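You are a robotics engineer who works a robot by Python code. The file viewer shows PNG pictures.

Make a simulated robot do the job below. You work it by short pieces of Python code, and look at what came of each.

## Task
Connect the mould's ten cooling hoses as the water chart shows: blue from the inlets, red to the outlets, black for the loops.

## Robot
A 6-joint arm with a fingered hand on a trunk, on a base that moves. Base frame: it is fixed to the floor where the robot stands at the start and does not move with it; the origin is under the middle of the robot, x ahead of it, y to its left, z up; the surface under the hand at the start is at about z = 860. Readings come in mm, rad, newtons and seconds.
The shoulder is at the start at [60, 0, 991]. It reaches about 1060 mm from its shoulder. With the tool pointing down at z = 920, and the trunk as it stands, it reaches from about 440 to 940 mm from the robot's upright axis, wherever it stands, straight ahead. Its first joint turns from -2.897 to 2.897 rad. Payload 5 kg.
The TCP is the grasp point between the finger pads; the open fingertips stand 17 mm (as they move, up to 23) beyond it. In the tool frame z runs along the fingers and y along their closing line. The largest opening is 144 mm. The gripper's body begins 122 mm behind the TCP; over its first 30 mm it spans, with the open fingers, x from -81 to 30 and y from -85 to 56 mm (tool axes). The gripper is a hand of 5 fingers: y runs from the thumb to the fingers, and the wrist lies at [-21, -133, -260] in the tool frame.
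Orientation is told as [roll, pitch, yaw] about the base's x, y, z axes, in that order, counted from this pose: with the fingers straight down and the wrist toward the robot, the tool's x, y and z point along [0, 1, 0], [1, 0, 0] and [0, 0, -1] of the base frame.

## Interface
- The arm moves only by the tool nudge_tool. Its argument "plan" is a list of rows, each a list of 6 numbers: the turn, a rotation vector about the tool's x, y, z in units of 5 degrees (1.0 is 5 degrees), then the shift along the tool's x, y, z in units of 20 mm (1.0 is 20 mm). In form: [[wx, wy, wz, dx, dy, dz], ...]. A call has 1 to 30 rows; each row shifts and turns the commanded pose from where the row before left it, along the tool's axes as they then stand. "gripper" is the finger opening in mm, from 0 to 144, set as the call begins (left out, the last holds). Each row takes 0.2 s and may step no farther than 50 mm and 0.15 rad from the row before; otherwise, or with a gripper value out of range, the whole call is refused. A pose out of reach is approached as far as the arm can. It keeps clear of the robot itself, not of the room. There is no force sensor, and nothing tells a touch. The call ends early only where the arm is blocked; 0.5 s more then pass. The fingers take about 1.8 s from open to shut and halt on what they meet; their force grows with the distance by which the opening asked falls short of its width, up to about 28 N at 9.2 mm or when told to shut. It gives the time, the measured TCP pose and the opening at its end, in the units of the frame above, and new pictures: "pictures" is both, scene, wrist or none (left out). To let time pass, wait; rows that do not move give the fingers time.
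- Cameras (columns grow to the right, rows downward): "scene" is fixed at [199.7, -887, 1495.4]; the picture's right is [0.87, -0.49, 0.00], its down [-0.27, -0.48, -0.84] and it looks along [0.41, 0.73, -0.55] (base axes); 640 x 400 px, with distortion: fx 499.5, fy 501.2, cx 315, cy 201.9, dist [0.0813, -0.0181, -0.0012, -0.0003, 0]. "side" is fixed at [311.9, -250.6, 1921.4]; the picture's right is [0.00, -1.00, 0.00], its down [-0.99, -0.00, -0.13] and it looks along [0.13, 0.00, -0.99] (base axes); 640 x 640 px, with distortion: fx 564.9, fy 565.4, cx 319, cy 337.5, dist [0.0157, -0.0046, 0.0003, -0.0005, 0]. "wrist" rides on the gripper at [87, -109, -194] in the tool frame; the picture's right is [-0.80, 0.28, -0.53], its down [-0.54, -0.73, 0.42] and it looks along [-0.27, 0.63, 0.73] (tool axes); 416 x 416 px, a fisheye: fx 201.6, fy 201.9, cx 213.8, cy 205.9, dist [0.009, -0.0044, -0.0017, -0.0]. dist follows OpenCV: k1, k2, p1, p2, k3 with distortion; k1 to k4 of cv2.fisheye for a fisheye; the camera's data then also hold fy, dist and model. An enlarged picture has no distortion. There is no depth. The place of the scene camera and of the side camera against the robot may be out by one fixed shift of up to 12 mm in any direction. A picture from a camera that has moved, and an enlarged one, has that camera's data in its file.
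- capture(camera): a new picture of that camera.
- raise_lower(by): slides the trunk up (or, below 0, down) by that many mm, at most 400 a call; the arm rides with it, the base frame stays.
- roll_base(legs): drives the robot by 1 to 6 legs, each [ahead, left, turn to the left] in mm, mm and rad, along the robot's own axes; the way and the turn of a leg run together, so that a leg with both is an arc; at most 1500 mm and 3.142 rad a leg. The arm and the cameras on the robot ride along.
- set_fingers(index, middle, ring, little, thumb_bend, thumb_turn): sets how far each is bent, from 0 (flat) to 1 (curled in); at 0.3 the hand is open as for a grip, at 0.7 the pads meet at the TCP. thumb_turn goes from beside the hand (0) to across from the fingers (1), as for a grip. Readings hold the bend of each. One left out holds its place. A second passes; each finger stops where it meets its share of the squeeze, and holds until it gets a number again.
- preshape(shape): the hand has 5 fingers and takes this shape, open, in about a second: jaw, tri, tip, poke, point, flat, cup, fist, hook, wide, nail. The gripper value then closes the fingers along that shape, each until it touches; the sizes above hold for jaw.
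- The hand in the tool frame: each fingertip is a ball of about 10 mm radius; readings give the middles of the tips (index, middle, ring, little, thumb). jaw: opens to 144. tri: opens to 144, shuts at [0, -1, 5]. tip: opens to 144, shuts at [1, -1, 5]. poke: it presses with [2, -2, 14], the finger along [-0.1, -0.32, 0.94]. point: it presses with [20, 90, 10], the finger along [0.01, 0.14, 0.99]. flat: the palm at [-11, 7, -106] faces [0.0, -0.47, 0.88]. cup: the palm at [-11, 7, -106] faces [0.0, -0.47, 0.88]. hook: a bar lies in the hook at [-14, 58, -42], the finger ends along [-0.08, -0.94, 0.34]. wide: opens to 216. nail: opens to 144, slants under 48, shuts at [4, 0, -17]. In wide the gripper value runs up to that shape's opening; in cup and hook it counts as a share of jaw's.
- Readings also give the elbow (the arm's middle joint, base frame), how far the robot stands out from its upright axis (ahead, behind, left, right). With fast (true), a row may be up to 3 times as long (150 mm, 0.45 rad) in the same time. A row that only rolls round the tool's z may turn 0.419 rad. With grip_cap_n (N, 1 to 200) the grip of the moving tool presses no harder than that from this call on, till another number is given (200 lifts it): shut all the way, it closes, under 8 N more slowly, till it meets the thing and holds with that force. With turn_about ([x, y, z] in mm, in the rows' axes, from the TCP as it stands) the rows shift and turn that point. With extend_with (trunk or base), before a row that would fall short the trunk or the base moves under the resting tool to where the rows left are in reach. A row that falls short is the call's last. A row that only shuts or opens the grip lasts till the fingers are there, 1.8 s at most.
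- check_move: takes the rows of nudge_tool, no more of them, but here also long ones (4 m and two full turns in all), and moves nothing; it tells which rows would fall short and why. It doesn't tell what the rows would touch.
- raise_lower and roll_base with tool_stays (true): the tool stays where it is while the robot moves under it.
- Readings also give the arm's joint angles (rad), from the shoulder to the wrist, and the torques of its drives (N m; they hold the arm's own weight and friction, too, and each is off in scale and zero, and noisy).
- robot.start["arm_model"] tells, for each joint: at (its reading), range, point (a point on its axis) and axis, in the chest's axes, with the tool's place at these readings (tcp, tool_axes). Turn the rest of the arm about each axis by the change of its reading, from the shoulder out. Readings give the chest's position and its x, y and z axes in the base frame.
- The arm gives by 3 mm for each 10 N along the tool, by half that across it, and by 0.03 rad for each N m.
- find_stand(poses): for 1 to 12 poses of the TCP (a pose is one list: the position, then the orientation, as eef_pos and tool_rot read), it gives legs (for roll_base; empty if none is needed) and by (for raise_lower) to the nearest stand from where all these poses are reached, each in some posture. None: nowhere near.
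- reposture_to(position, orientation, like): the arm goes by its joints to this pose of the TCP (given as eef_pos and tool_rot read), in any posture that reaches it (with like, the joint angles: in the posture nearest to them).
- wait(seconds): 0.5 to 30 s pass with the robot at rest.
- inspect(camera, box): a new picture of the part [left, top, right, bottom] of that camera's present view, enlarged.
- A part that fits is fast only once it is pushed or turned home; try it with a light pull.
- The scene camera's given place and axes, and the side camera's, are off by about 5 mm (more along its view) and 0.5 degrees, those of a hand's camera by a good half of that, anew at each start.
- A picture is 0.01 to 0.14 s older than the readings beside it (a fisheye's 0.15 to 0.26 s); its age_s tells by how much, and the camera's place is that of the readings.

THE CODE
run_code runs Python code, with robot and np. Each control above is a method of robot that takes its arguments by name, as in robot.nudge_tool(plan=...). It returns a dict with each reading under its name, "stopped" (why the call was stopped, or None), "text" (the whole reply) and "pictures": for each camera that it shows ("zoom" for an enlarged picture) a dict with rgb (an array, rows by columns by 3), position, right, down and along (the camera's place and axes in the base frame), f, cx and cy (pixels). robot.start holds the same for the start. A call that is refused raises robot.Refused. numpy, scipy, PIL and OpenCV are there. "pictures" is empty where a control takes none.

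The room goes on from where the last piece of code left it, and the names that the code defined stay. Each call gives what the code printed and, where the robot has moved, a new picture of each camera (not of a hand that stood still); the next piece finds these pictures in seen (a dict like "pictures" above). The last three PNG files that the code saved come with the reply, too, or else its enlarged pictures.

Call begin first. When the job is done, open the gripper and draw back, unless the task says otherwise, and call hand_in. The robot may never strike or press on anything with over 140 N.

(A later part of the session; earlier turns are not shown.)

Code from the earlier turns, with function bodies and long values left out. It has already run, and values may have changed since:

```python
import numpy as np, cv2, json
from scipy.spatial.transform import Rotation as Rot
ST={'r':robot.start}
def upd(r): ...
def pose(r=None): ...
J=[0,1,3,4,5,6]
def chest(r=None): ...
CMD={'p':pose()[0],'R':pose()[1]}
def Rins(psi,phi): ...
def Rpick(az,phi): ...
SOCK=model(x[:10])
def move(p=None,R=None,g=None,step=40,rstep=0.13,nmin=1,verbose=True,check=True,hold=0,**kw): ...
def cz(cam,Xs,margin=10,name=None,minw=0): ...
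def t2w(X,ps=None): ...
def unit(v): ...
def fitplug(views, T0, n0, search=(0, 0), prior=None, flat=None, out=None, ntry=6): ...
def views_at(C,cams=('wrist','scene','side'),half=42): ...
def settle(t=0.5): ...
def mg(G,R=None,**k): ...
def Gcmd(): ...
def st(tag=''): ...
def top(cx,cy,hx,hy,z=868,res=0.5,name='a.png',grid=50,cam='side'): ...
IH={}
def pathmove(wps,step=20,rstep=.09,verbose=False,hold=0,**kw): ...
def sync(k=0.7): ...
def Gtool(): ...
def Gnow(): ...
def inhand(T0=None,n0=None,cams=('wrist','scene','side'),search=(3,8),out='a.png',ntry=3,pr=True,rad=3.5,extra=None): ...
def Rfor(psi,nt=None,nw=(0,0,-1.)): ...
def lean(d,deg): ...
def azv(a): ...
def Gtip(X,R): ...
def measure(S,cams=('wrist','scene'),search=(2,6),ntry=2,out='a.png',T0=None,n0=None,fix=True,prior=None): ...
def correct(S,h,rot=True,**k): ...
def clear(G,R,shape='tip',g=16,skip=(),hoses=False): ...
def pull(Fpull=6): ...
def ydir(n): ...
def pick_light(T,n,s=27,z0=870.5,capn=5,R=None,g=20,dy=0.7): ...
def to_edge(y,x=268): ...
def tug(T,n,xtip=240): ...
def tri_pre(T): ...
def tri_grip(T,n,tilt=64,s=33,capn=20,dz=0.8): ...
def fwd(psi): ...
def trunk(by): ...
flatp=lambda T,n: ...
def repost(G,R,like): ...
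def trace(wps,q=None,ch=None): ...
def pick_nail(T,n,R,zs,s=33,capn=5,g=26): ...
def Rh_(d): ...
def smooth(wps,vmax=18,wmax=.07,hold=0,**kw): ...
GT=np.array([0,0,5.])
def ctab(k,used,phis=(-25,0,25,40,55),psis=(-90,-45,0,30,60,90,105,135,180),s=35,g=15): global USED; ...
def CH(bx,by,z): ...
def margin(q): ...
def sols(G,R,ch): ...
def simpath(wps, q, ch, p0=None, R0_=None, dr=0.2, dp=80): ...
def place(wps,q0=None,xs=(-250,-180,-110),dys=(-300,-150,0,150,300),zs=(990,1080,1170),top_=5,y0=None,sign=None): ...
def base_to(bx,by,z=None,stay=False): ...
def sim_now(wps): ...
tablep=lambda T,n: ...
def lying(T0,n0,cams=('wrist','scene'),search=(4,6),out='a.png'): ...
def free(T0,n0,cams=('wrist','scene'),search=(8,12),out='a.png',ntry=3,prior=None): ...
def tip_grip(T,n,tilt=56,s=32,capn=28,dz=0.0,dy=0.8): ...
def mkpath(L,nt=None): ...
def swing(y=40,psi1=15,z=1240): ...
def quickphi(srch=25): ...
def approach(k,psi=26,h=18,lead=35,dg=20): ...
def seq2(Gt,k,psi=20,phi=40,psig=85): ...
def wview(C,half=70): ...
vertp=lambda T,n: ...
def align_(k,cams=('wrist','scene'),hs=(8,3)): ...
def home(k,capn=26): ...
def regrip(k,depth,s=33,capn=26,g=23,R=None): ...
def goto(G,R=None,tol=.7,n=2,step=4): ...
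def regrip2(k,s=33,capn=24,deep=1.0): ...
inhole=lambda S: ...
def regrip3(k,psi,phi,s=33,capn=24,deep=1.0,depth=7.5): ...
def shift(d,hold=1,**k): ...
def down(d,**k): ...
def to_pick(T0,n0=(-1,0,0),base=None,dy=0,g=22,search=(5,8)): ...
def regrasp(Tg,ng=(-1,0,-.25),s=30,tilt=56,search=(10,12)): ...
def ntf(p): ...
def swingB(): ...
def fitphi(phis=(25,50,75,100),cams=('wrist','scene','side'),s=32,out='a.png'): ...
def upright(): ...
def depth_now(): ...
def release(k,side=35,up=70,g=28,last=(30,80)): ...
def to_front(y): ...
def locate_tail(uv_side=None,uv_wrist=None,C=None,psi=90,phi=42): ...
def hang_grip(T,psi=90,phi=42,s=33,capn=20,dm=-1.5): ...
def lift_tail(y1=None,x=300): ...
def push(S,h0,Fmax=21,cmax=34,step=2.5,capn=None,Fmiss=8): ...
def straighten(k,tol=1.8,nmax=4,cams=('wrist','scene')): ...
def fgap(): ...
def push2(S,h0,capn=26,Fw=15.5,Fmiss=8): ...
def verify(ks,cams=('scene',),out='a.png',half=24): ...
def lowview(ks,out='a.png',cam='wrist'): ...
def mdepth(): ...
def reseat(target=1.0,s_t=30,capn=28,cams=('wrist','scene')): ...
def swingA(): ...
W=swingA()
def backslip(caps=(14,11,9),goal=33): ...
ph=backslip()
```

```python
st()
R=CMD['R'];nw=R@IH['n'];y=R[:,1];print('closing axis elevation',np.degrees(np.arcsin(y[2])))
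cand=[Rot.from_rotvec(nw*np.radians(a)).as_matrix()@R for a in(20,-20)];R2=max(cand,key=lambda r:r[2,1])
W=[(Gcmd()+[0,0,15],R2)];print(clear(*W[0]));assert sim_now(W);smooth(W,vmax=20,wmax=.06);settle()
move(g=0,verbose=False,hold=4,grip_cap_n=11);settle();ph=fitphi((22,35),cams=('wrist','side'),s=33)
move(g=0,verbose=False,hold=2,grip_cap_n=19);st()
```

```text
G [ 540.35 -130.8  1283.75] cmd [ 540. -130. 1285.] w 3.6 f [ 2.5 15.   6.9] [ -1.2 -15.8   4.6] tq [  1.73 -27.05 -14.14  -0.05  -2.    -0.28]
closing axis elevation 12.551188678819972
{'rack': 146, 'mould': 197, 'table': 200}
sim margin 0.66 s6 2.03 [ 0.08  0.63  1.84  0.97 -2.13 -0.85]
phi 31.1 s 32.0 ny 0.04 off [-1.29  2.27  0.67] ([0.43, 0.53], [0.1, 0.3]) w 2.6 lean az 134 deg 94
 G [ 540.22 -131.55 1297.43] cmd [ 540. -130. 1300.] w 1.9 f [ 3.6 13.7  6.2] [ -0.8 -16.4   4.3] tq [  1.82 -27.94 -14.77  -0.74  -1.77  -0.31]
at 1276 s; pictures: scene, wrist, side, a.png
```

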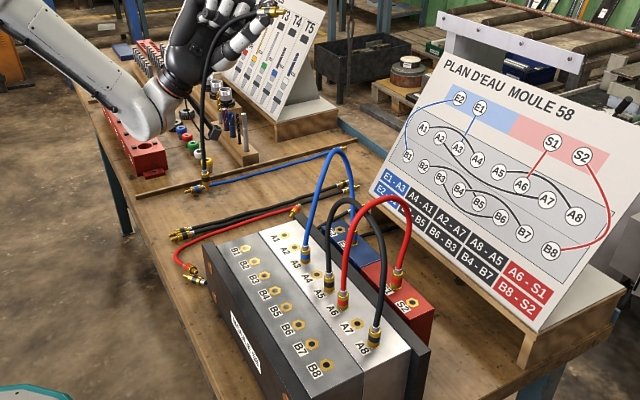

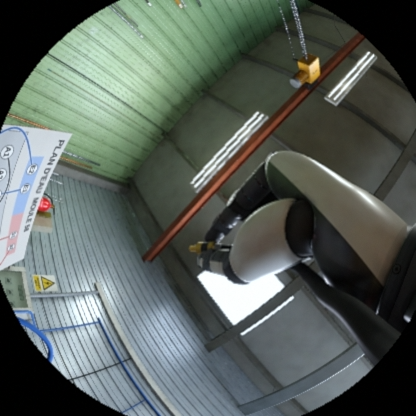

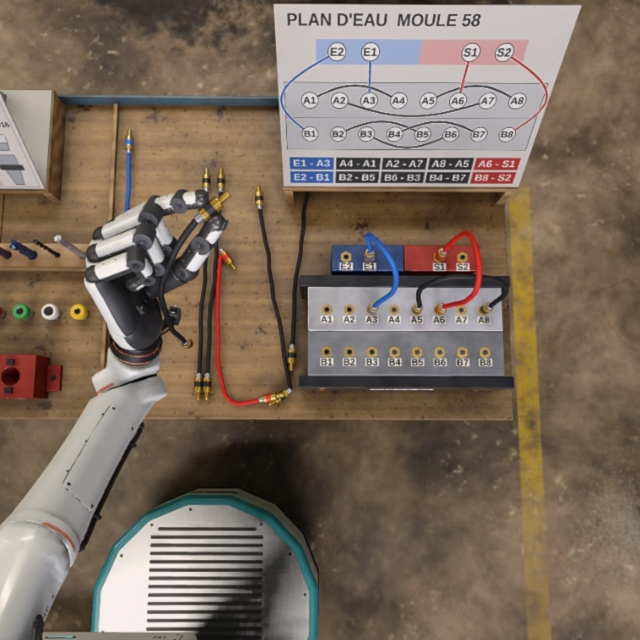

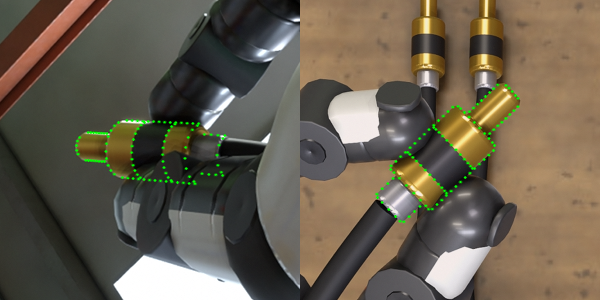

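```python
upright()
def to_row(k,psi=8,base=None,xf=390):
    S=SOCK[k];Rf=Rfor(psi);Gf=Gtip(S+[0,0,18],Rf);Rl=Rfor(psi,None,lean(azv(178),15));xf=min(xf,S[0]-50)
    W=[([400,-260,1240],Rfor((psi+26)/2,None,lean(azv(178),20))),([xf-15,max(Gf[1],-400),1215],Rl),([xf-15,Gf[1],1160],Rl),([xf,Gf[1],1050],Rl),(Gf,Rf),(Gf+[0,0,-32],Rf)]
    if base is not None: base_to(*base,True)
    print([clear(*w) for w in W[2:]]);assert sim_now(W);smooth(W[:4],vmax=20,wmax=.05);settle();inhand(search=(3,12),ntry=3,cams=('wrist','scene'));st()
if min(IH['sc'])>.3: to_row('A7',6,(-165,30,1175))
```

```text
sim margin 0.49 s6 0.19 [ 0.31  0.13  1.79 -1.9  -0.19  1.15]
tip [ 543.28 -167.6  1201.36] n [ 0.34 -0.22 -0.91] ([0.45, 0.52], [0.0, 0.1]) | tool T [11.06  0.74 36.13] n [ 0.37 -0.06  0.93] phi 21.8 s 32.5 off [-0.95  3.67  0.62] w 1.8
 G [ 528.55 -161.08 1229.83] cmd [ 530. -160. 1230.] w 1.8 f [ 3.6 13.7  6.2] [ -3.7 -15.6   4.6] tq [  2.11 -22.58 -19.13   0.4    1.47  -0.22]
base [-166.0, 28.6, -0.001] None [0.323, -0.045, 0.0, 2.035, -1.47, -0.178, 0.712]
chest [-165.8, 28.6, 1170.8] G [ 529.45 -161.17 1230.22] q [ 0.32 -0.04  2.03 -1.49 -0.18  0.73]
[{'mould': 170, 'A6': 173, 'A8': 174}, {'mould': 60, 'A6': 86, 'A8': 88}, {'A6': 27, 'A8': 30, 'mould': 37}, {'mould': 5, 'A6': 18, 'A8': 24}]
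sim margin 0.21 s6 0.32 [ 0.82  0.73  1.37 -2.15 -0.53  1.57]
tip [ 403.33 -508.49 1019.33] n [ 0.34 -0.23 -0.91] ([0.39, 0.53], [0.1, 0.2]) | tool T [ 4.36  1.71 39.46] n [0.15 0.01 0.99] phi 8.6 s 34.4 off [-0.7   2.21  0.08] w 1.3
 G [ 389.4  -500.24 1049.73] cmd [ 390.   -499.56 1050.  ] w 1.3 f [ 3.6 13.7  6.2] [ -3.7 -15.6   4.6] tq [  1.96 -26.95 -16.48   1.64  -0.53  -0.32]
at 1300 s; pictures: scene, wrist, side, a.png
```

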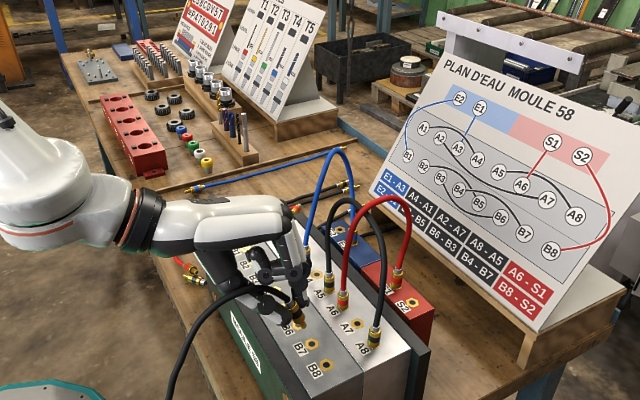

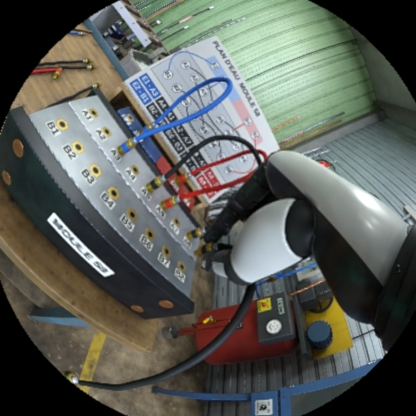

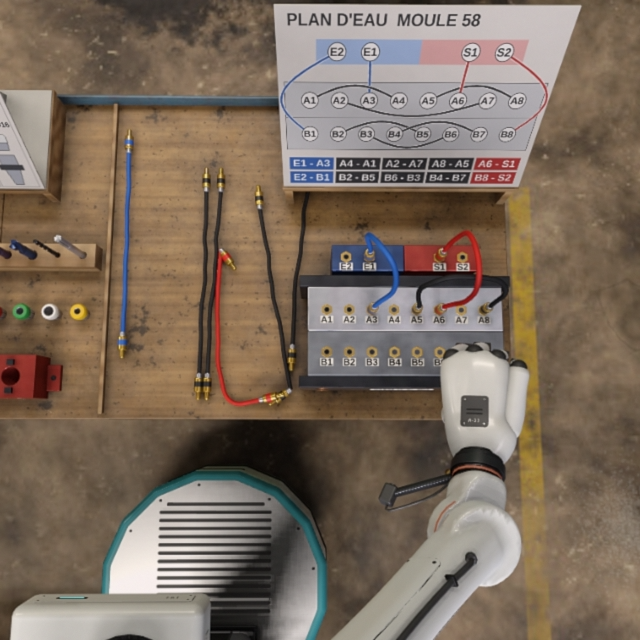

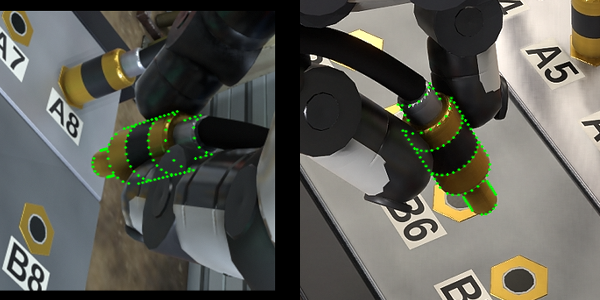

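```python
def move_in(k,psi,lead=40,h=16):
    S=SOCK[k];Rf=Rfor(psi);Gf=Gtip(S+[0,0,h],Rf)
    W=[(Gf+[-lead,0,10],Rfor(psi,None,lean(azv(178),8))),(Gf,Rf)];print([clear(*w) for w in W]);assert sim_now(W)
    smooth(W,vmax=10,wmax=.04);settle();sync();T,n=measure(S,search=(3,8),ntry=3,out='b.png')
    if min(IH['sc'])<.25: print('poor');return False
    correct(S,4,step=5,rstep=.04);settle();T,n=measure(S,search=(2,6));st()
    return min(IH['sc'])>.25 and np.hypot(*(T-S)[:2])<2.2 and -n[2]>np.cos(np.radians(3))
S=SOCK['A7'];ok=move_in('A7',6);print(ok)
```

```text
[{'A6': 35, 'A8': 37, 'mould': 46}, {'A6': 28, 'A8': 30, 'mould': 38}]
sim margin 0.56 s6 0.75 [ 0.85  0.86  1.01 -2.3  -1.    2.12]
wrist fix 4 [-0.8  -1.05  1.13] res [0.07 0.07 0.04 0.11]
tip-socket [-0.39 -5.47 15.95] n [ 0.01 -0.04 -1.  ] tilt 2.2 ([0.38, 0.5], [0.3, 0.3]) | tool T [ 0.02  2.38 39.6 ] n [0.11 0.01 0.99] w 0.8
wrist fix 4 [ 0.1  -0.64  0.07] res [0.03 0.1  0.05 0.08]
tip-socket [-9.35 -5.1   4.93] n [-0.16 -0.15 -0.98] tilt 12.7 ([0.16, 0.16], [0.0, 0.0]) | tool T [ -3.86 -10.61  42.65] n [-0.03 -0.17  0.99] w 0.7
 G [ 489.04 -496.94 1014.51] cmd [ 487.79 -496.66 1009.95] w 0.7 f [4.  3.9 4.3] [-4.4 -6.7  3.2] tq [  0.98 -29.94 -14.52   0.93   0.84  -0.4 ]
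False
at 1312 s; pictures: scene, wrist, side, b.png, a.png
```

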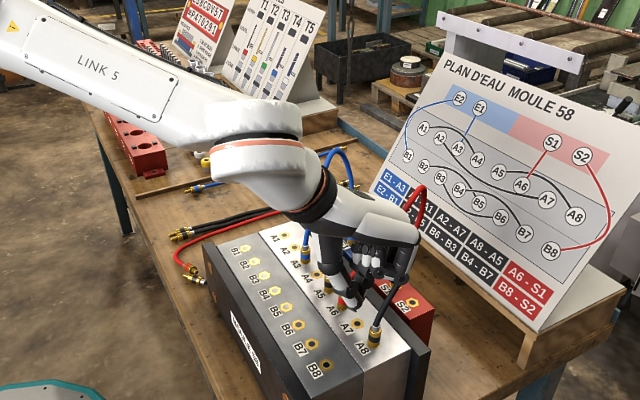

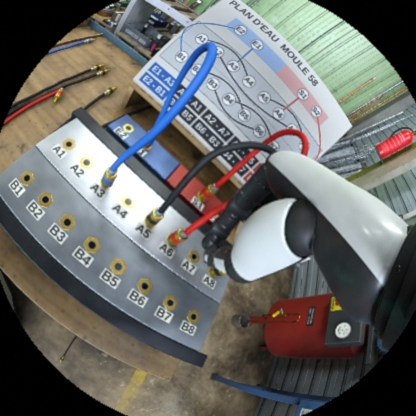

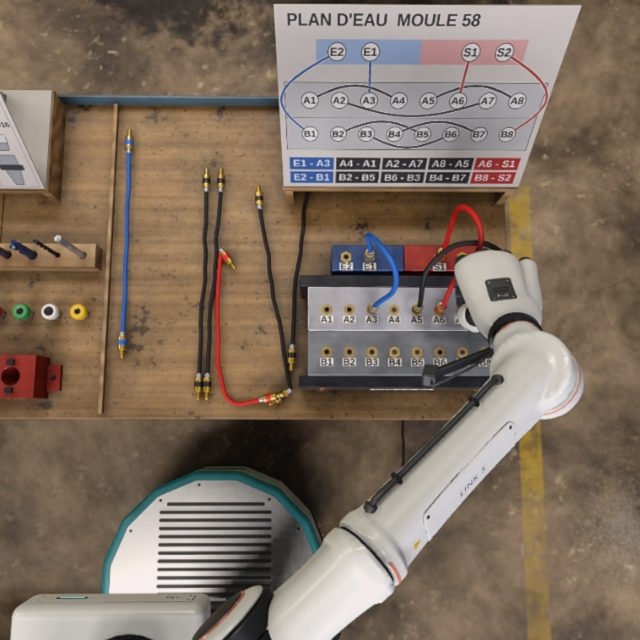

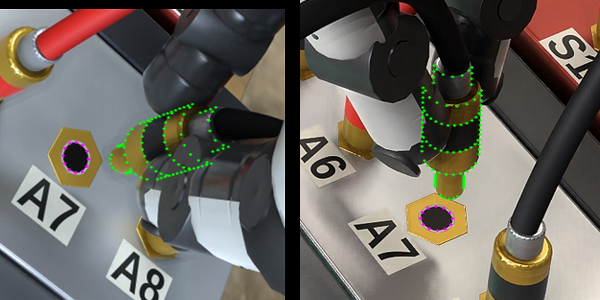

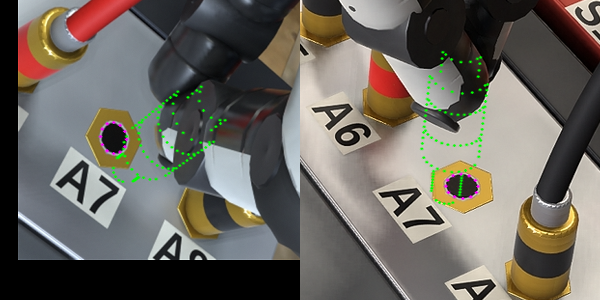

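```python
move(g=24,verbose=False,hold=2,grip_cap_n=200);settle();CMD['p'],CMD['R']=pose();G=Gcmd()
pathmove([(G+[-30,0,20],None),(G+[-110,0,60],None),(G+[-130,60,190],None)],step=15)
W=[([380,-150,1200],Rins(60,25))];assert sim_now(W);smooth(W,vmax=35,wmax=.1);settle()
top(230,-520,260,260,z=6,res=0.8,name='a.png'); lowview(['A3','A5','A6','A8','S1'],'b.png','scene')
```

```text
sim margin 0.33 s6 1.24 [ 0.63 -0.07  1.92 -1.99 -1.28  1.36]
cam [ 203.33 -894.07 1496.5 ]
at 1323 s; pictures: scene, wrist, side, a.png, b.png
```

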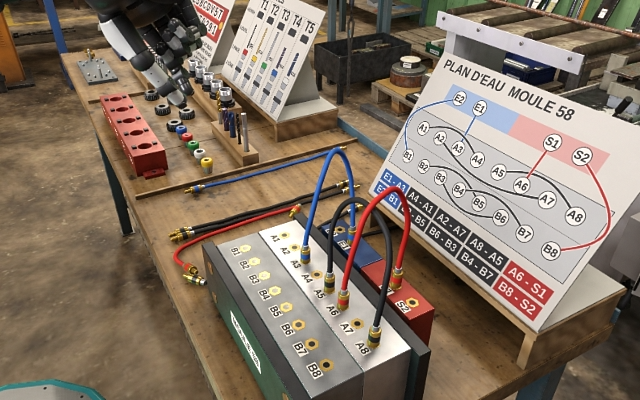

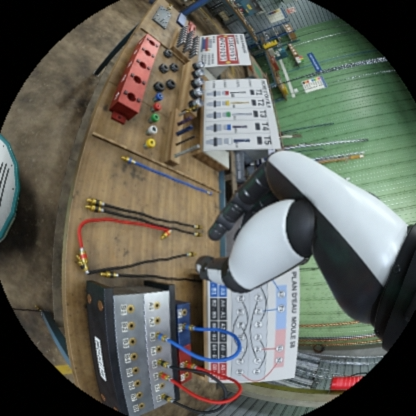

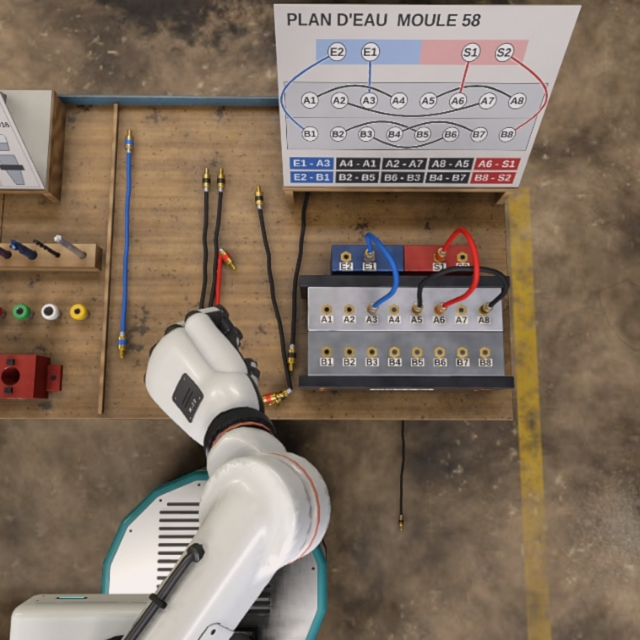

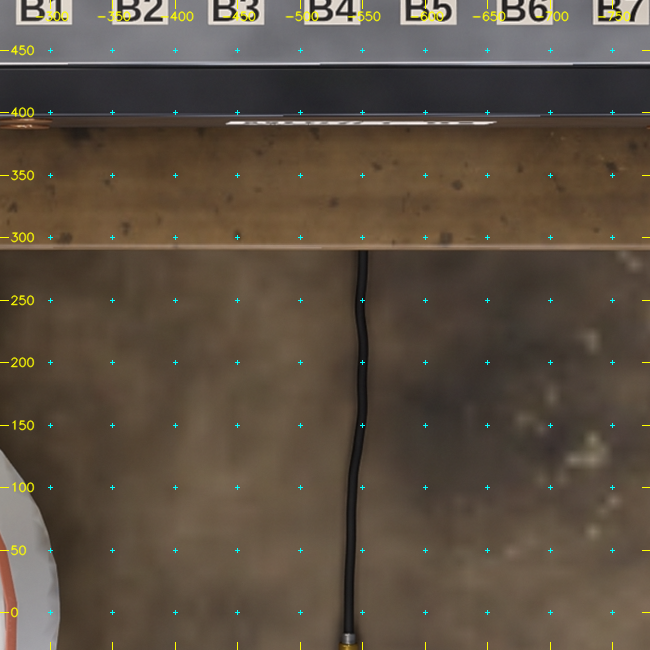

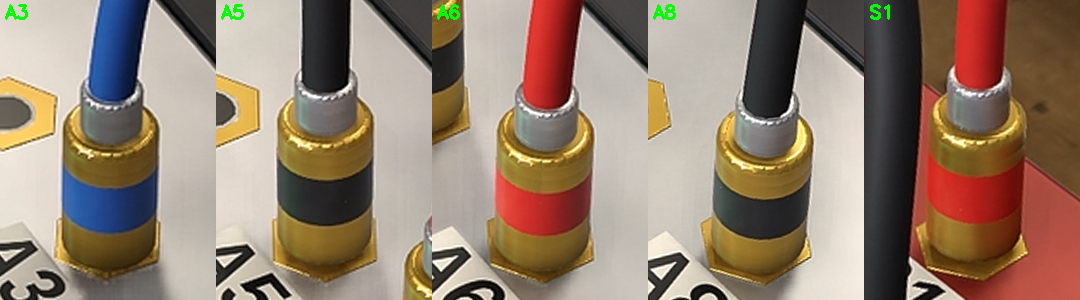

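```python
top(20,-540,120,100,z=7,res=0.4,name='a.png')
GT0=GT.copy()
Rf=Rpick(180,-90);Tf=np.array([-65,-539,8.]);Gf=Tf+[45,0,0]
def lift_path(G0,az=180,sg=-1,L=400):
    n0=azv(az);R0_=Rpick(az,90*sg);ax=np.cross(n0,[0,0,1.]);W=[]
    for dz,dx,pit in((40,5,15),(100,15,35),(180,40,55),(280,80,70),(380,120,82),(470,130,88)):
        W.append((G0-n0*dx+[0,0,dz],Rot.from_rotvec(ax*np.radians(pit)).as_matrix()@R0_))
    return W
W=[(Gf+[0,0,150],Rf),(Gf,Rf)]+lift_path(Gf)
r=place(W,[1.2,1.0,0,1.5,0,.6,0],xs=(-255,-180,-100),dys=(430,500,580,660),zs=(600,680,760))
r2=place(W[:3],[1.2,1.0,0,1.5,0,.6,0],xs=(-255,-180,-100),dys=(430,500,580,660),zs=(600,680,760))
```

```text
0.05 base(-255,41,600) m0.05 s6 0.47 [ 1.24  0.88  1.92 -2.6   0.39  2.7 ] [ 0.66  1.24  0.84 -2.21  2.23 -0.24]
  0.03 base(-255,41,680) m0.03 s6 0.53 [ 1.24  1.08  1.8  -2.75  0.48  2.81] [ 0.66  1.42  0.71 -2.2   2.22 -0.19]
  -1.00 base(-255,-109,600) m-1.00 s6 0.00 [ 1.09  0.76  2.33 -2.8   0.69  2.91] [ 1.09  0.99  2.2  -2.86  0.81  2.97]
  -1.00 base(-255,-39,600) m-1.00 s6 0.00 [ 1.17  0.8   2.15 -2.74  0.55  2.84] [ 1.17  1.23  1.88 -2.86  0.72  2.94]
  -1.00 base(-255,-39,680) m-1.00 s6 0.00 [ 1.17  1.03  2.03 -2.86  0.66  2.91] [ 1.17  1.24  1.87 -2.86  0.72  2.94]
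  0.28 base(-255,121,600) m0.28 s6 0.30 [ 1.29  0.98  1.66 -2.25  0.24  2.37] [ 1.16  1.3   1.37 -1.85  0.52  1.8 ]
  0.28 base(-255,121,680) m0.28 s6 0.33 [ 1.29  1.18  1.53 -2.49  0.3   2.59] [ 1.16  1.52  1.16 -1.88  0.52  1.83]
  0.20 base(-255,121,760) m0.20 s6 0.27 [ 1.29  1.38  1.36 -2.58  0.33  2.67] [ 1.16  1.78  0.84 -1.77  0.52  1.71]
  0.05 base(-255,41,600) m0.05 s6 0.47 [ 1.24  0.88  1.92 -2.6   0.39  2.7 ] [ 1.1   1.2   1.64 -2.13  0.61  2.13]
  0.03 base(-255,41,680) m0.03 s6 0.53 [ 1.24  1.08  1.8  -2.75  0.48  2.81] [ 1.1   1.42  1.46 -2.18  0.62  2.18]
at 1323 s; pictures: a.png
```

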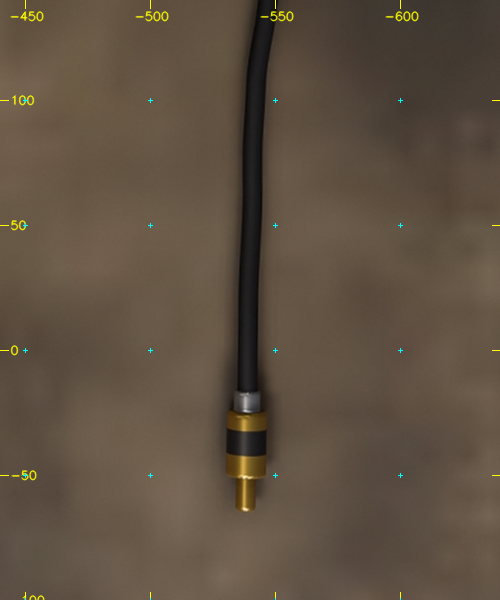

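```python
r=place(W,[1.2,1.0,0,1.5,0.8,-.6,-1.0],xs=(-255,-180,-100),dys=(430,500,580,660),zs=(600,680,760))
print(ST['r']['joint angles'],ST['r']['trunk travel left (down, up)'])
for x_ in r[:1]:
    q,mm,s6,Q=simpath(W[1:],x_[6],CH(*x_[1:4]))
    for q in Q: print(np.round(q[J],2))
```

```text
0.55 base(-100,41,680) m0.55 s6 0.58 [ 1.57  1.06  1.88  0.13 -0.52  0.13] [ 0.82  1.08  1.41  2.31 -1.97 -1.55]
  0.54 base(-100,41,600) m0.54 s6 0.52 [ 1.57  0.85  2.    0.1  -0.41  0.1 ] [ 0.82  0.91  1.49  2.32 -1.98 -1.63]
  0.43 base(-180,41,680) m0.43 s6 0.57 [ 1.4   1.07  1.86  0.38 -0.51  0.04] [ 0.73  1.21  1.13  2.43 -2.08 -1.63]
  0.43 base(-180,41,600) m0.43 s6 0.50 [ 1.39  0.85  1.98  0.42 -0.4  -0.05] [ 0.73  1.05  1.22  2.43 -2.1  -1.69]
  0.43 base(-100,-39,680) m0.43 s6 0.81 [ 1.57  1.02  2.11  0.19 -0.74  0.19] [ 0.72  0.98  1.64  2.43 -2.02 -1.39]
[0.621, -0.061, 0.0, 1.913, -1.998, -1.271, 1.372] [-580.0, 10.0]
[ 1.57  1.47  1.54  0.15 -0.6   0.15]
[ 1.41  1.38  1.62  0.77 -0.66 -0.38]
[ 1.21  1.32  1.61  1.43 -0.89 -0.89]
[ 1.03  1.31  1.51  1.88 -1.24 -1.19]
[ 0.92  1.26  1.43  2.14 -1.57 -1.36]
[ 0.84  1.21  1.36  2.28 -1.84 -1.47]
[ 0.82  1.08  1.41  2.31 -1.97 -1.55]
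at 1323 s; pictures: none, as the robot has not moved
```

```python
base_to(-130,40,None,True)
W1=[([250,-400,1150],Rins(40,15)),([60,-539,1000],Rins(0,5)),([-20,-539,700],Rins(-20,0)),([-20,-539,660],Rins(-90,0))]
q,mm,s6,Q=simpath(W1,ST['r']['joint angles'],chest(),*pose());print(mm,s6)
for q in Q: print(np.round(q[J],2))
if mm>.1 and s6>.25:
    smooth(W1,vmax=40,wmax=.1);
    for by in(-255,-255): r_=upd(robot.raise_lower(by=by));print(r_['stopped'],r_['chest position'])
    settle();CMD['p'],CMD['R']=pose();upd(robot.preshape(shape='nail'));GT[:]=[4,0,-17];settle();CMD['p'],CMD['R']=pose();move(g=26,verbose=False,hold=3,grip_cap_n=200);st()
```

```text
base [-129.0, 40.4, 0.001] None [0.7, -0.122, 0.0, 1.977, -1.967, -1.333, 1.33]
chest [-129.8, 40.6, 1172.5] G [ 384.84 -148.83 1199.61] q [ 0.7  -0.12  1.98 -1.97 -1.33  1.33]
0.33670062009085366 0.4894647061829998
[ 1.21  0.24  1.66 -1.96 -1.57  1.4 ]
[ 1.58  0.53  1.62 -2.03 -1.24  1.47]
[ 1.72  1.07  1.57 -1.79 -0.82  1.02]
[ 1.51  1.04  1.9   0.22 -0.51  0.1 ]
None [-129.8, 39.0, 918.1]
None [-129.7, 40.2, 664.0]
 G [ -16.33 -537.98  172.35] cmd [ -15.98 -538.49  171.8 ] w 25.7 f [  3.7  23.1 -17. ] [  3.6 -24.1 -18.1] tq [  1.79 -27.07  -8.94  -0.24  -1.87  -0.42]
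at 1347 s; pictures: scene, wrist, side
```

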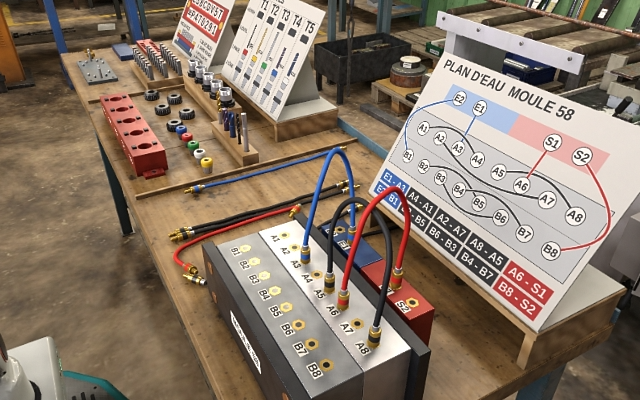

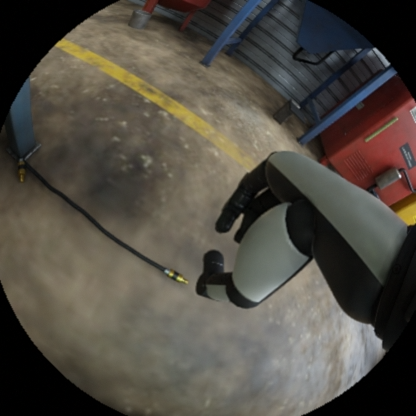

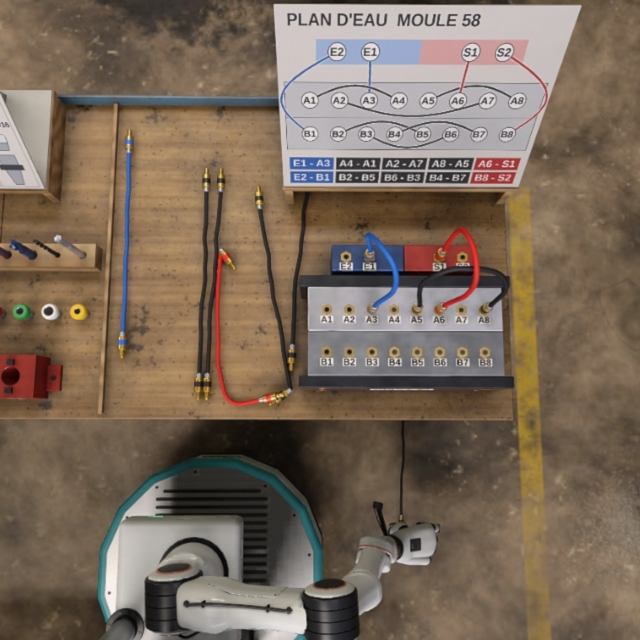

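```python
mg([-25,-538,75],verbose=False,step=25);settle();sync()
V=views_at(np.array([-40,-538,8.]),('wrist',),half=48)
T,n,sc=fitplug(V,[-64,-538,8],[-1,0,0],search=(7,6),ntry=4,prior=lambda T,n:0.1*(T[2]-24*n[2]-8)**2+5*n[2]**2,out='a.png');print(T,n,sc)
n=unit([n[0],n[1],0]);R=Rpick(np.degrees(np.arctan2(n[1],n[0])),-90)
if sc[0]>.35:
    pick_nail(T,n,R,0,s=53,capn=10,g=22);mg(Gcmd()+[0,0,15],verbose=False,step=4,hold=1);settle();st();print(fgap())
    p=cz('wrist',[Gnow()+[a,b,c_] for a in(-55,40) for b in(-25,25) for c_ in(-25,10)],2,'b.png')
```

```text
[ -62.15 -531.65    7.58] [-1.    0.   -0.02] [0.38]
down 8.5 [ -10.26 -533.77   10.7 ] [-0.08 -0.53  5.03]
closed w 3.9 lifted w 1.3
 G [  -8.35 -531.14   34.13] cmd [  -9.15 -532.54   35.  ] w 1.3 f [  5.5   9.5 -15.4] [  3.3 -16.2 -17.7] tq [  1.72 -28.26  -7.38  -0.22  -1.91  -0.34]
25.896331786567764
at 1358 s; pictures: scene, wrist, side, a.png, b.png
```

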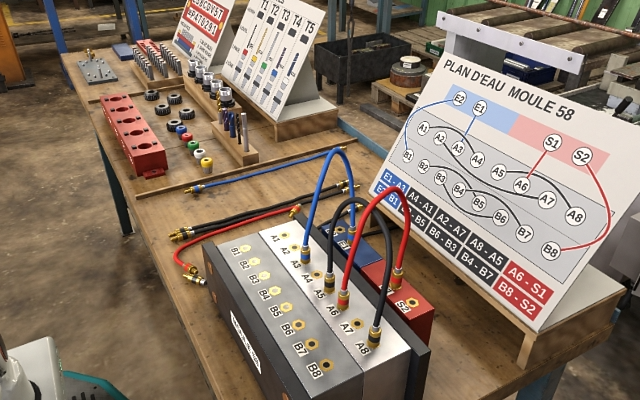

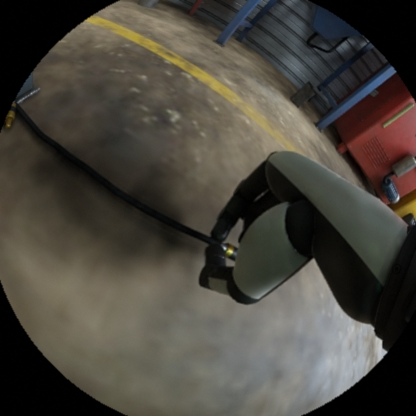

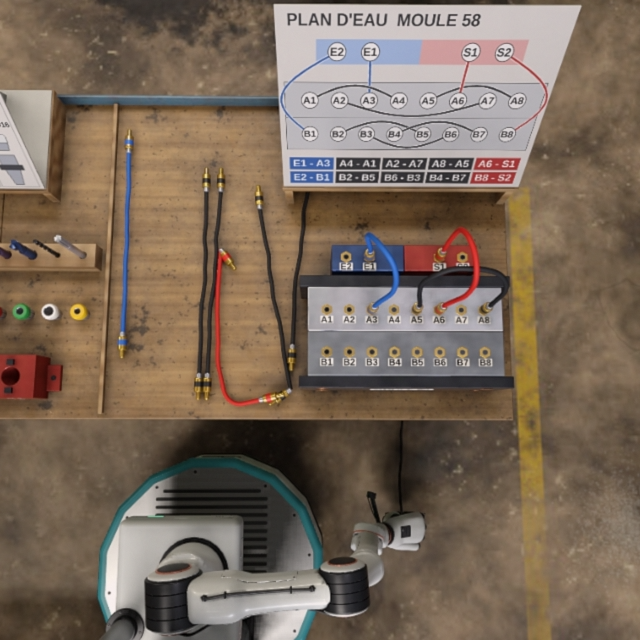

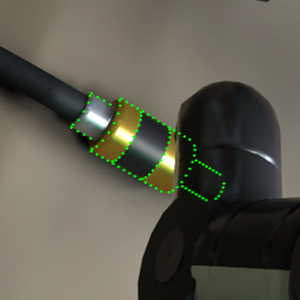

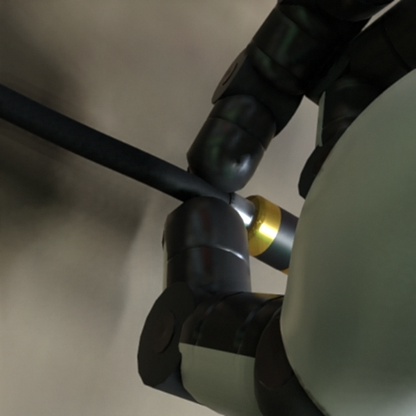

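```python
G0=Gcmd()-[0,0,25];LP=lift_path(G0);assert sim_now(LP)
smooth(LP[:2],vmax=12,wmax=.05);settle();st();print(fgap())
p=cz('wrist',[Gnow()+[a,b,c_] for a in(-45,40) for b in(-25,25) for c_ in(-25,25)],2,'b.png')
if fgap()>23:
    smooth(LP[2:4],vmax=12,wmax=.05);settle();st();print(fgap())
    p=cz('wrist',[Gnow()+[a,b,c_] for a in(-40,40) for b in(-25,25) for c_ in(-35,35)],2,'a.png')
```

```text
sim margin 0.51 s6 0.63 [ 0.8   1.05  1.4   2.35 -2.   -1.57]
 G [   3.86 -530.98  108.89] cmd [   5.85 -532.54  110.  ] w 0.6 f [  4.    9.1 -15.4] [  3.3 -16.2 -17.7] tq [  1.94 -29.21  -8.46  -0.72  -2.28  -0.31]
25.41397253480848
 G [  69.69 -530.94  289.48] cmd [  70.85 -532.54  290.  ] w 0.6 f [  4.    9.1 -15.4] [  3.3 -16.2 -17.7] tq [  1.66 -30.68 -10.06  -1.82  -2.97  -0.31]
25.41397253480848
at 1367 s; pictures: scene, wrist, side, b.png, a.png
```

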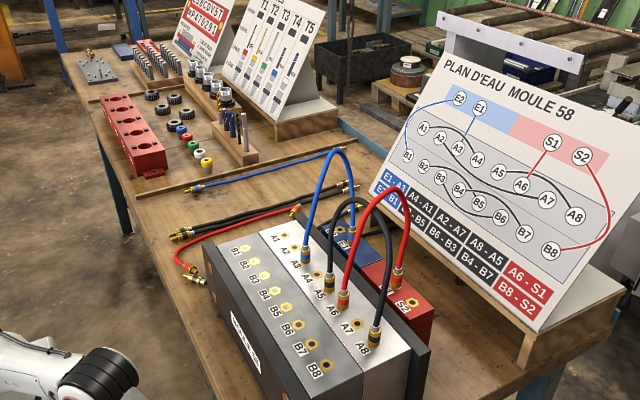

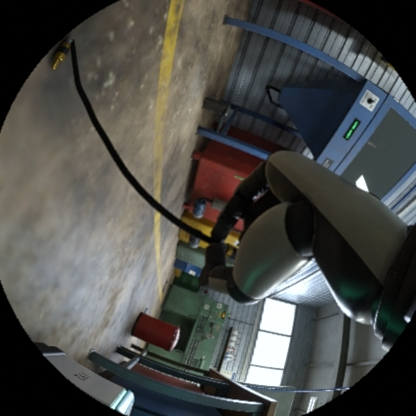

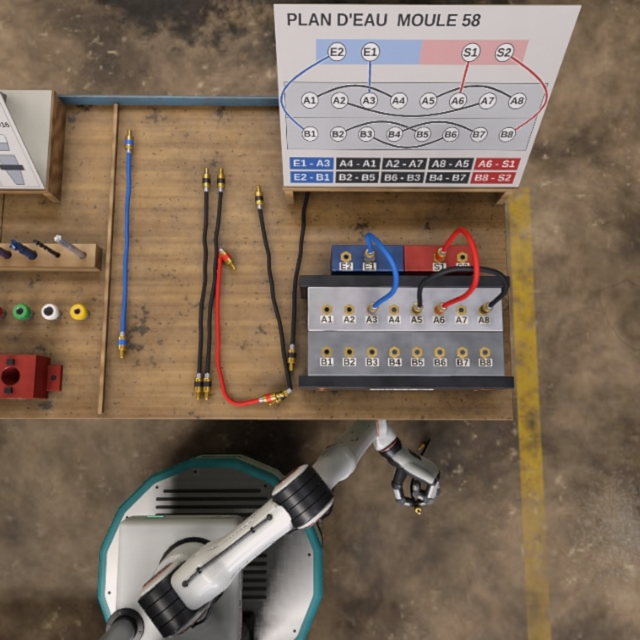

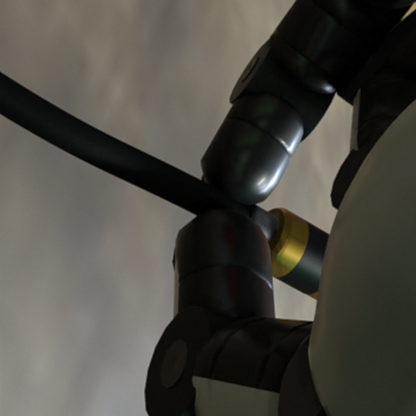

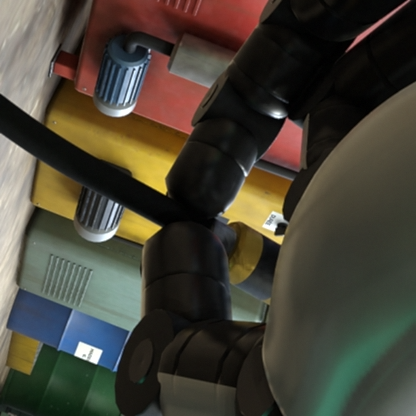

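```python
def Rhang(az,pit):
    # held plug's nose toward az (hose trails behind), pitched nose-up by pit
    n0=azv(az);return Rot.from_rotvec(np.cross(n0,[0,0,1.])*np.radians(pit)).as_matrix()@Rpick(az,-90)
print(np.abs(Rhang(180,70)-CMD['R']).max())
W=[([10,-545,300],Rhang(205,70)),([-30,-570,340],Rhang(240,75)),([-20,-600,400],Rhang(265,84)),([0,-620,500],Rhang(280,88))]
q,mm,s6,Q=simpath(W,ST['r']['joint angles'],chest(),*pose());print(mm,s6)
for q in Q: print(np.round(q[J],2))
ch=CH(-130,40,1170)
W2=[([0,-620,1008],Rhang(280,88)),([150,-560,1200],Rhang(300,88)),([240,-400,1310],Rhang(320,88)),([340,20,1300],Rhang(360,88))]
q2,mm,s6,Q=simpath(W2,q,ch);print(mm,s6)
for q_ in Q: print(np.round(q_[J],2))
```

```text
0.0
0.3659661975543069 1.433899650795461
[ 1.03  1.05  1.93  1.46 -1.43 -1.09]
[ 1.46  0.95  2.2   0.47 -1.64 -0.92]
[ 1.73  0.9   2.11 -0.22 -1.67 -0.92]
[ 1.8   0.73  2.03 -0.6  -1.62 -0.73]
-1 0
[ 1.8   0.73  2.03 -0.61 -1.62 -0.73]
[ 1.61  0.29  2.07 -0.87 -1.54 -0.35]
[ 1.47 -0.06  2.18 -0.99 -1.71 -0.01]
at 1367 s; pictures: none, as the robot has not moved
```

```python
smooth(W,vmax=14,wmax=.06);settle();print(fgap())
if fgap()>23:
    for by in(255,252): r_=upd(robot.raise_lower(by=by));print(r_['stopped'],r_['chest position'],fgap())
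    settle();CMD['p'],CMD['R']=pose();st()
def lay(y,x0=350):
    return [([x0-10,y,1285],Rhang(340,88)),([x0+20,y,1250],Rhang(350,86)),([x0+120,y,1170],Rhang(360,72)),([x0+250,y,1050],Rhang(360,50)),([x0+340,y,940],Rhang(360,25)),([x0+385,y,880],Rhang(360,3))]
W2=[([130,-560,1200],Rhang(295,88)),([220,-400,1300],Rhang(305,88)),([300,-150,1300],Rhang(322,88))]+lay(30)
r=place(W2,xs=(-255,-200),dys=(40,150,250,350),zs=(1100,1170),y0=0)
```

```text
24.37990976193308
None [-129.3, 37.9, 913.6] 24.37990976193308
None [-130.6, 38.2, 1166.2] 24.37990976193308
 G [  -4.86 -624.11 1007.  ] cmd [  -1.99 -622.82 1006.55] w 0.4 f [  4.    9.1 -15.4] [  3.  -15.2 -17.1] tq [  1.87 -26.16 -10.6    1.14  -2.06  -0.24]
  -1.00 base(-255,40,1100) m-1.00 s6 0.00 [ 1.34  0.15  2.05 -0.8  -1.16 -0.42] [ 0.18  1.4   0.16 -1.98 -1.59  1.63]
  -1.00 base(-255,40,1170) m-1.00 s6 0.00 [ 1.34  0.27  2.09 -0.68 -1.26 -0.56] [ 0.18  1.39  0.33 -2.01 -1.43  1.47]
  -1.00 base(-255,150,1100) m-1.00 s6 0.00 [ 1.39  0.42  1.67 -0.9  -1.15 -0.29] [ 0.33  1.19  0.48 -1.89 -1.5   1.3 ]
  -1.00 base(-255,150,1170) m-1.00 s6 0.00 [ 1.39  0.52  1.72 -0.8  -1.22 -0.42] [ 0.33  1.52  0.03 -1.86 -1.61  1.44]
  -1.00 base(-255,250,1100) m-1.00 s6 0.00 [ 1.41  0.7   1.24 -1.03 -1.13 -0.11] [ 0.48  1.41  0.03 -1.71 -1.74  1.38]
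at 1384 s; pictures: scene, wrist, side
```

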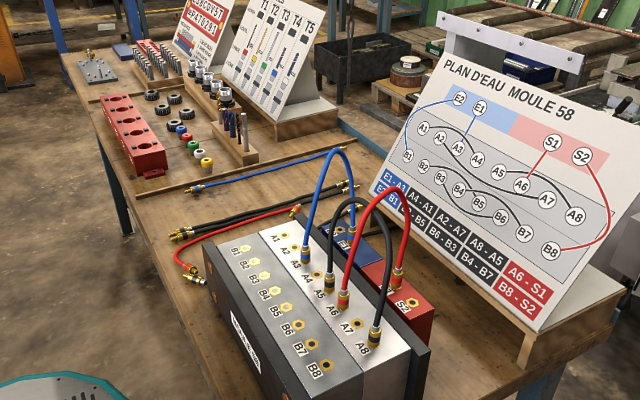

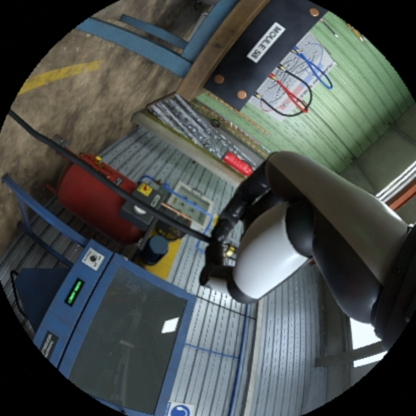

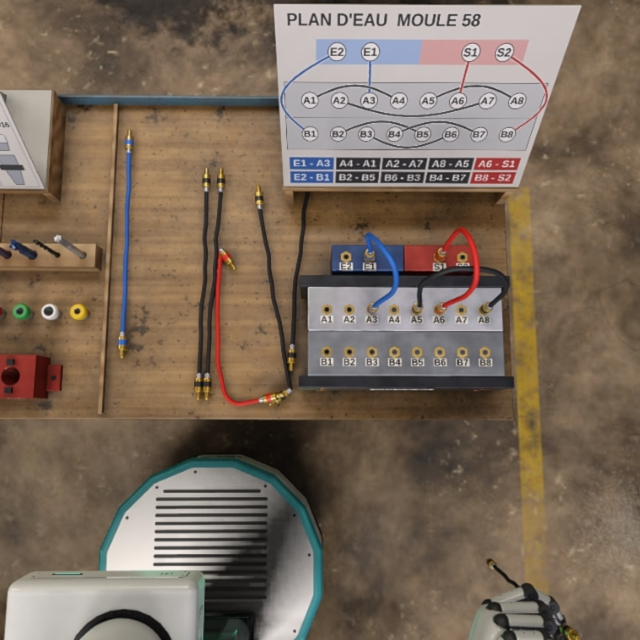

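```python
base_to(-245,40,None,False);print(fgap())
Wa=[([60,-580,1200],Rhang(295,88)),([200,-400,1300],Rhang(305,88)),([300,-150,1300],Rhang(322,88))]+lay(35,345)[:3]
q,mm,s6,Q=simpath(Wa,ST['r']['joint angles'],chest(),*pose());print(mm,s6)
for q_ in Q: print(np.round(q_[J],2))
r=place(lay(35,345)[2:],q,xs=(-200,-150,-100),dys=(40,150,250),zs=(1100,1170),y0=0)
```

```text
base [-245.1, 38.4, 0.002] None [1.806, 0.73, 0.0, 2.016, -0.616, -1.616, -0.714]
chest [-245.4, 38.7, 1165.7] G [-120.91 -624.48 1005.55] q [ 1.81  0.73  2.02 -0.62 -1.61 -0.71]
24.3464576478797
-1 0
[ 1.52  0.28  2.07 -0.8  -1.39 -0.43]
[ 1.16 -0.17  2.31 -0.85 -1.12 -0.37]
[ 0.6  -0.45  2.54 -0.73 -0.85 -0.54]
  -1.00 base(-200,40,1100) m-1.00 s6 0.00 [ 0.35 -0.    2.14 -1.19 -1.14 -0.01] [ 0.17  1.42  0.17 -1.98 -1.73  1.79]
  -1.00 base(-200,40,1170) m-1.00 s6 0.00 [ 0.35  0.11  2.2  -1.06 -1.17 -0.22] [ 0.17  1.42  0.33 -2.02 -1.57  1.63]
  -1.00 base(-200,150,1100) m-1.00 s6 0.00 [ 0.57  0.13  1.98 -1.24 -1.38  0.1 ] [ 0.32  1.46  0.03 -1.86 -1.79  1.66]
  -1.00 base(-200,150,1170) m-1.00 s6 0.00 [ 0.57  0.23  2.05 -1.17 -1.37 -0.09] [ 0.32  1.55  0.03 -1.88 -1.71  1.56]
  -1.00 base(-200,250,1100) m-1.00 s6 0.00 [ 0.74  0.28  1.78 -1.26 -1.56  0.2 ] [ 0.47  1.39  0.1  -1.75 -1.81  1.47]
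at 1390 s; pictures: scene, wrist, side
```

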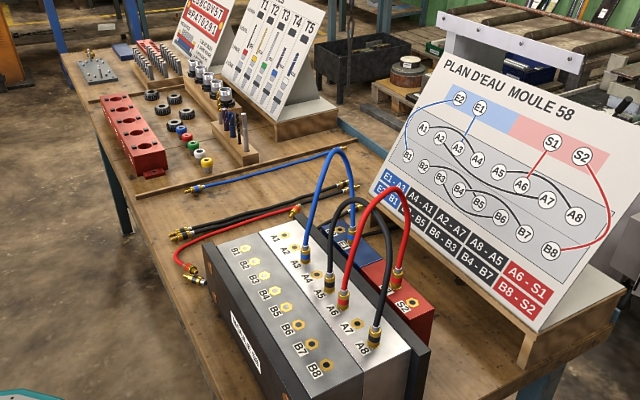

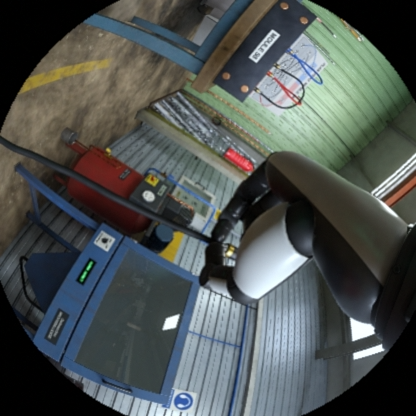

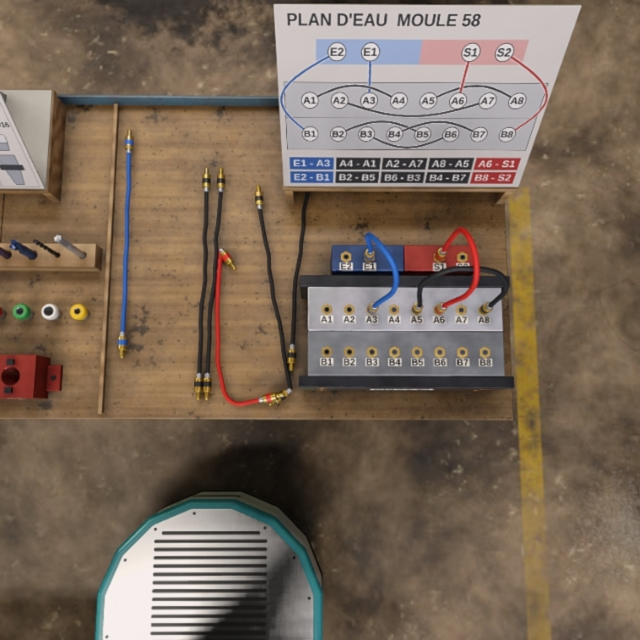

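```python
def lay(y,x0=350):
    return [([x0,y,1285],Rhang(315,88)),([x0+30,y,1250],Rhang(322,86)),([x0+130,y,1170],Rhang(340,72)),([x0+250,y,1050],Rhang(355,52)),([x0+335,y,950],Rhang(360,32)),([x0+378,y,890],Rhang(360,18))]
L=lay(35,345);qn=ST['r']['joint angles']
r1=place([([200,-250,1300],Rhang(300,88))]+L[:3],qn,xs=(-255,),dys=(200,280,360,440),zs=(1100,1170),y0=0)
r2=place(L[2:],r1[0][7],xs=(-150,-100,-50),dys=(100,200,300),zs=(1100,1170),y0=0)
```

```text
0.47 base(-255,440,1170) m0.47 s6 1.04 [ 1.29  0.43  1.59 -0.96 -1.11 -0.22] [ 0.83  0.62  1.46 -1.24 -1.28  0.1 ]
  0.40 base(-255,440,1100) m0.40 s6 0.95 [ 1.29  0.37  1.49 -1.08 -1.07 -0.05] [ 0.83  0.55  1.39 -1.31 -1.29  0.26]
  0.30 base(-255,360,1170) m0.30 s6 0.94 [ 1.24  0.23  1.87 -0.88 -1.1  -0.33] [ 0.73  0.47  1.69 -1.17 -1.18 -0.04]
  0.24 base(-255,360,1100) m0.24 s6 0.82 [ 1.24  0.16  1.77 -1.02 -1.03 -0.15] [ 0.73  0.39  1.63 -1.27 -1.17  0.14]
  0.17 base(-255,280,1170) m0.17 s6 0.81 [ 1.18  0.03  2.11 -0.81 -1.06 -0.42] [ 0.61  0.35  1.87 -1.08 -1.08 -0.16]
  0.09 base(-50,200,1100) m0.09 s6 1.22 [ 0.79 -0.31  2.43 -1.22 -1.24  0.04] [ 0.42  1.07  0.87 -1.94 -1.57  1.28]
  0.05 base(-50,200,1170) m0.05 s6 1.18 [ 0.79 -0.18  2.51 -1.09 -1.26 -0.2 ] [ 0.42  1.16  0.86 -1.96 -1.48  1.18]
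  0.04 base(-100,100,1100) m0.04 s6 0.91 [ 0.41 -0.36  2.47 -1.11 -0.85 -0.11] [ 0.27  1.13  0.75 -1.96 -1.5   1.39]
  0.01 base(-100,100,1170) m0.01 s6 0.96 [ 0.41 -0.22  2.56 -0.86 -0.94 -0.4 ] [ 0.27  1.23  0.74 -1.97 -1.41  1.3 ]
  -1.00 base(-150,100,1100) m-1.00 s6 0.00 [ 0.35 -0.22  2.35 -1.05 -0.8  -0.19] [ 0.25  1.3   0.44 -1.97 -1.61  1.54]
at 1390 s; pictures: none, as the robot has not moved
```

```python
base_to(-245,390,None,False);print(fgap())
Wa=[([60,-260,1200],Rhang(292,88)),([200,-200,1300],Rhang(300,88))]+L[:4]
assert sim_now(Wa);smooth(Wa[:3],vmax=16,wmax=.05);settle();print(fgap())
if fgap()>22:
    robot.wait(seconds=2);smooth(Wa[3:],vmax=14,wmax=.05);settle();print(fgap());st()
```

```text
base [-243.2, 391.9, -0.001] None [1.806, 0.73, 0.0, 2.014, -0.616, -1.614, -0.714]
chest [-243.7, 385.9, 1166.0] G [-122.74 -277.65 1006.45] q [ 1.81  0.73  2.02 -0.62 -1.61 -0.71]
24.3464576478797
sim margin 0.21 s6 0.99 [ 0.67  1.2   0.56 -1.61 -1.53  0.83]
24.3464576478797
24.24994845355346
 G [ 596.68   31.03 1048.26] cmd [ 595.   35. 1050.] w 0.0 f [  4.    9.1 -15.4] [  2.9 -15.1 -16.5] tq [  1.88 -36.72 -17.01   2.93   1.29  -0.19]
at 1420 s; pictures: scene, wrist, side
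```

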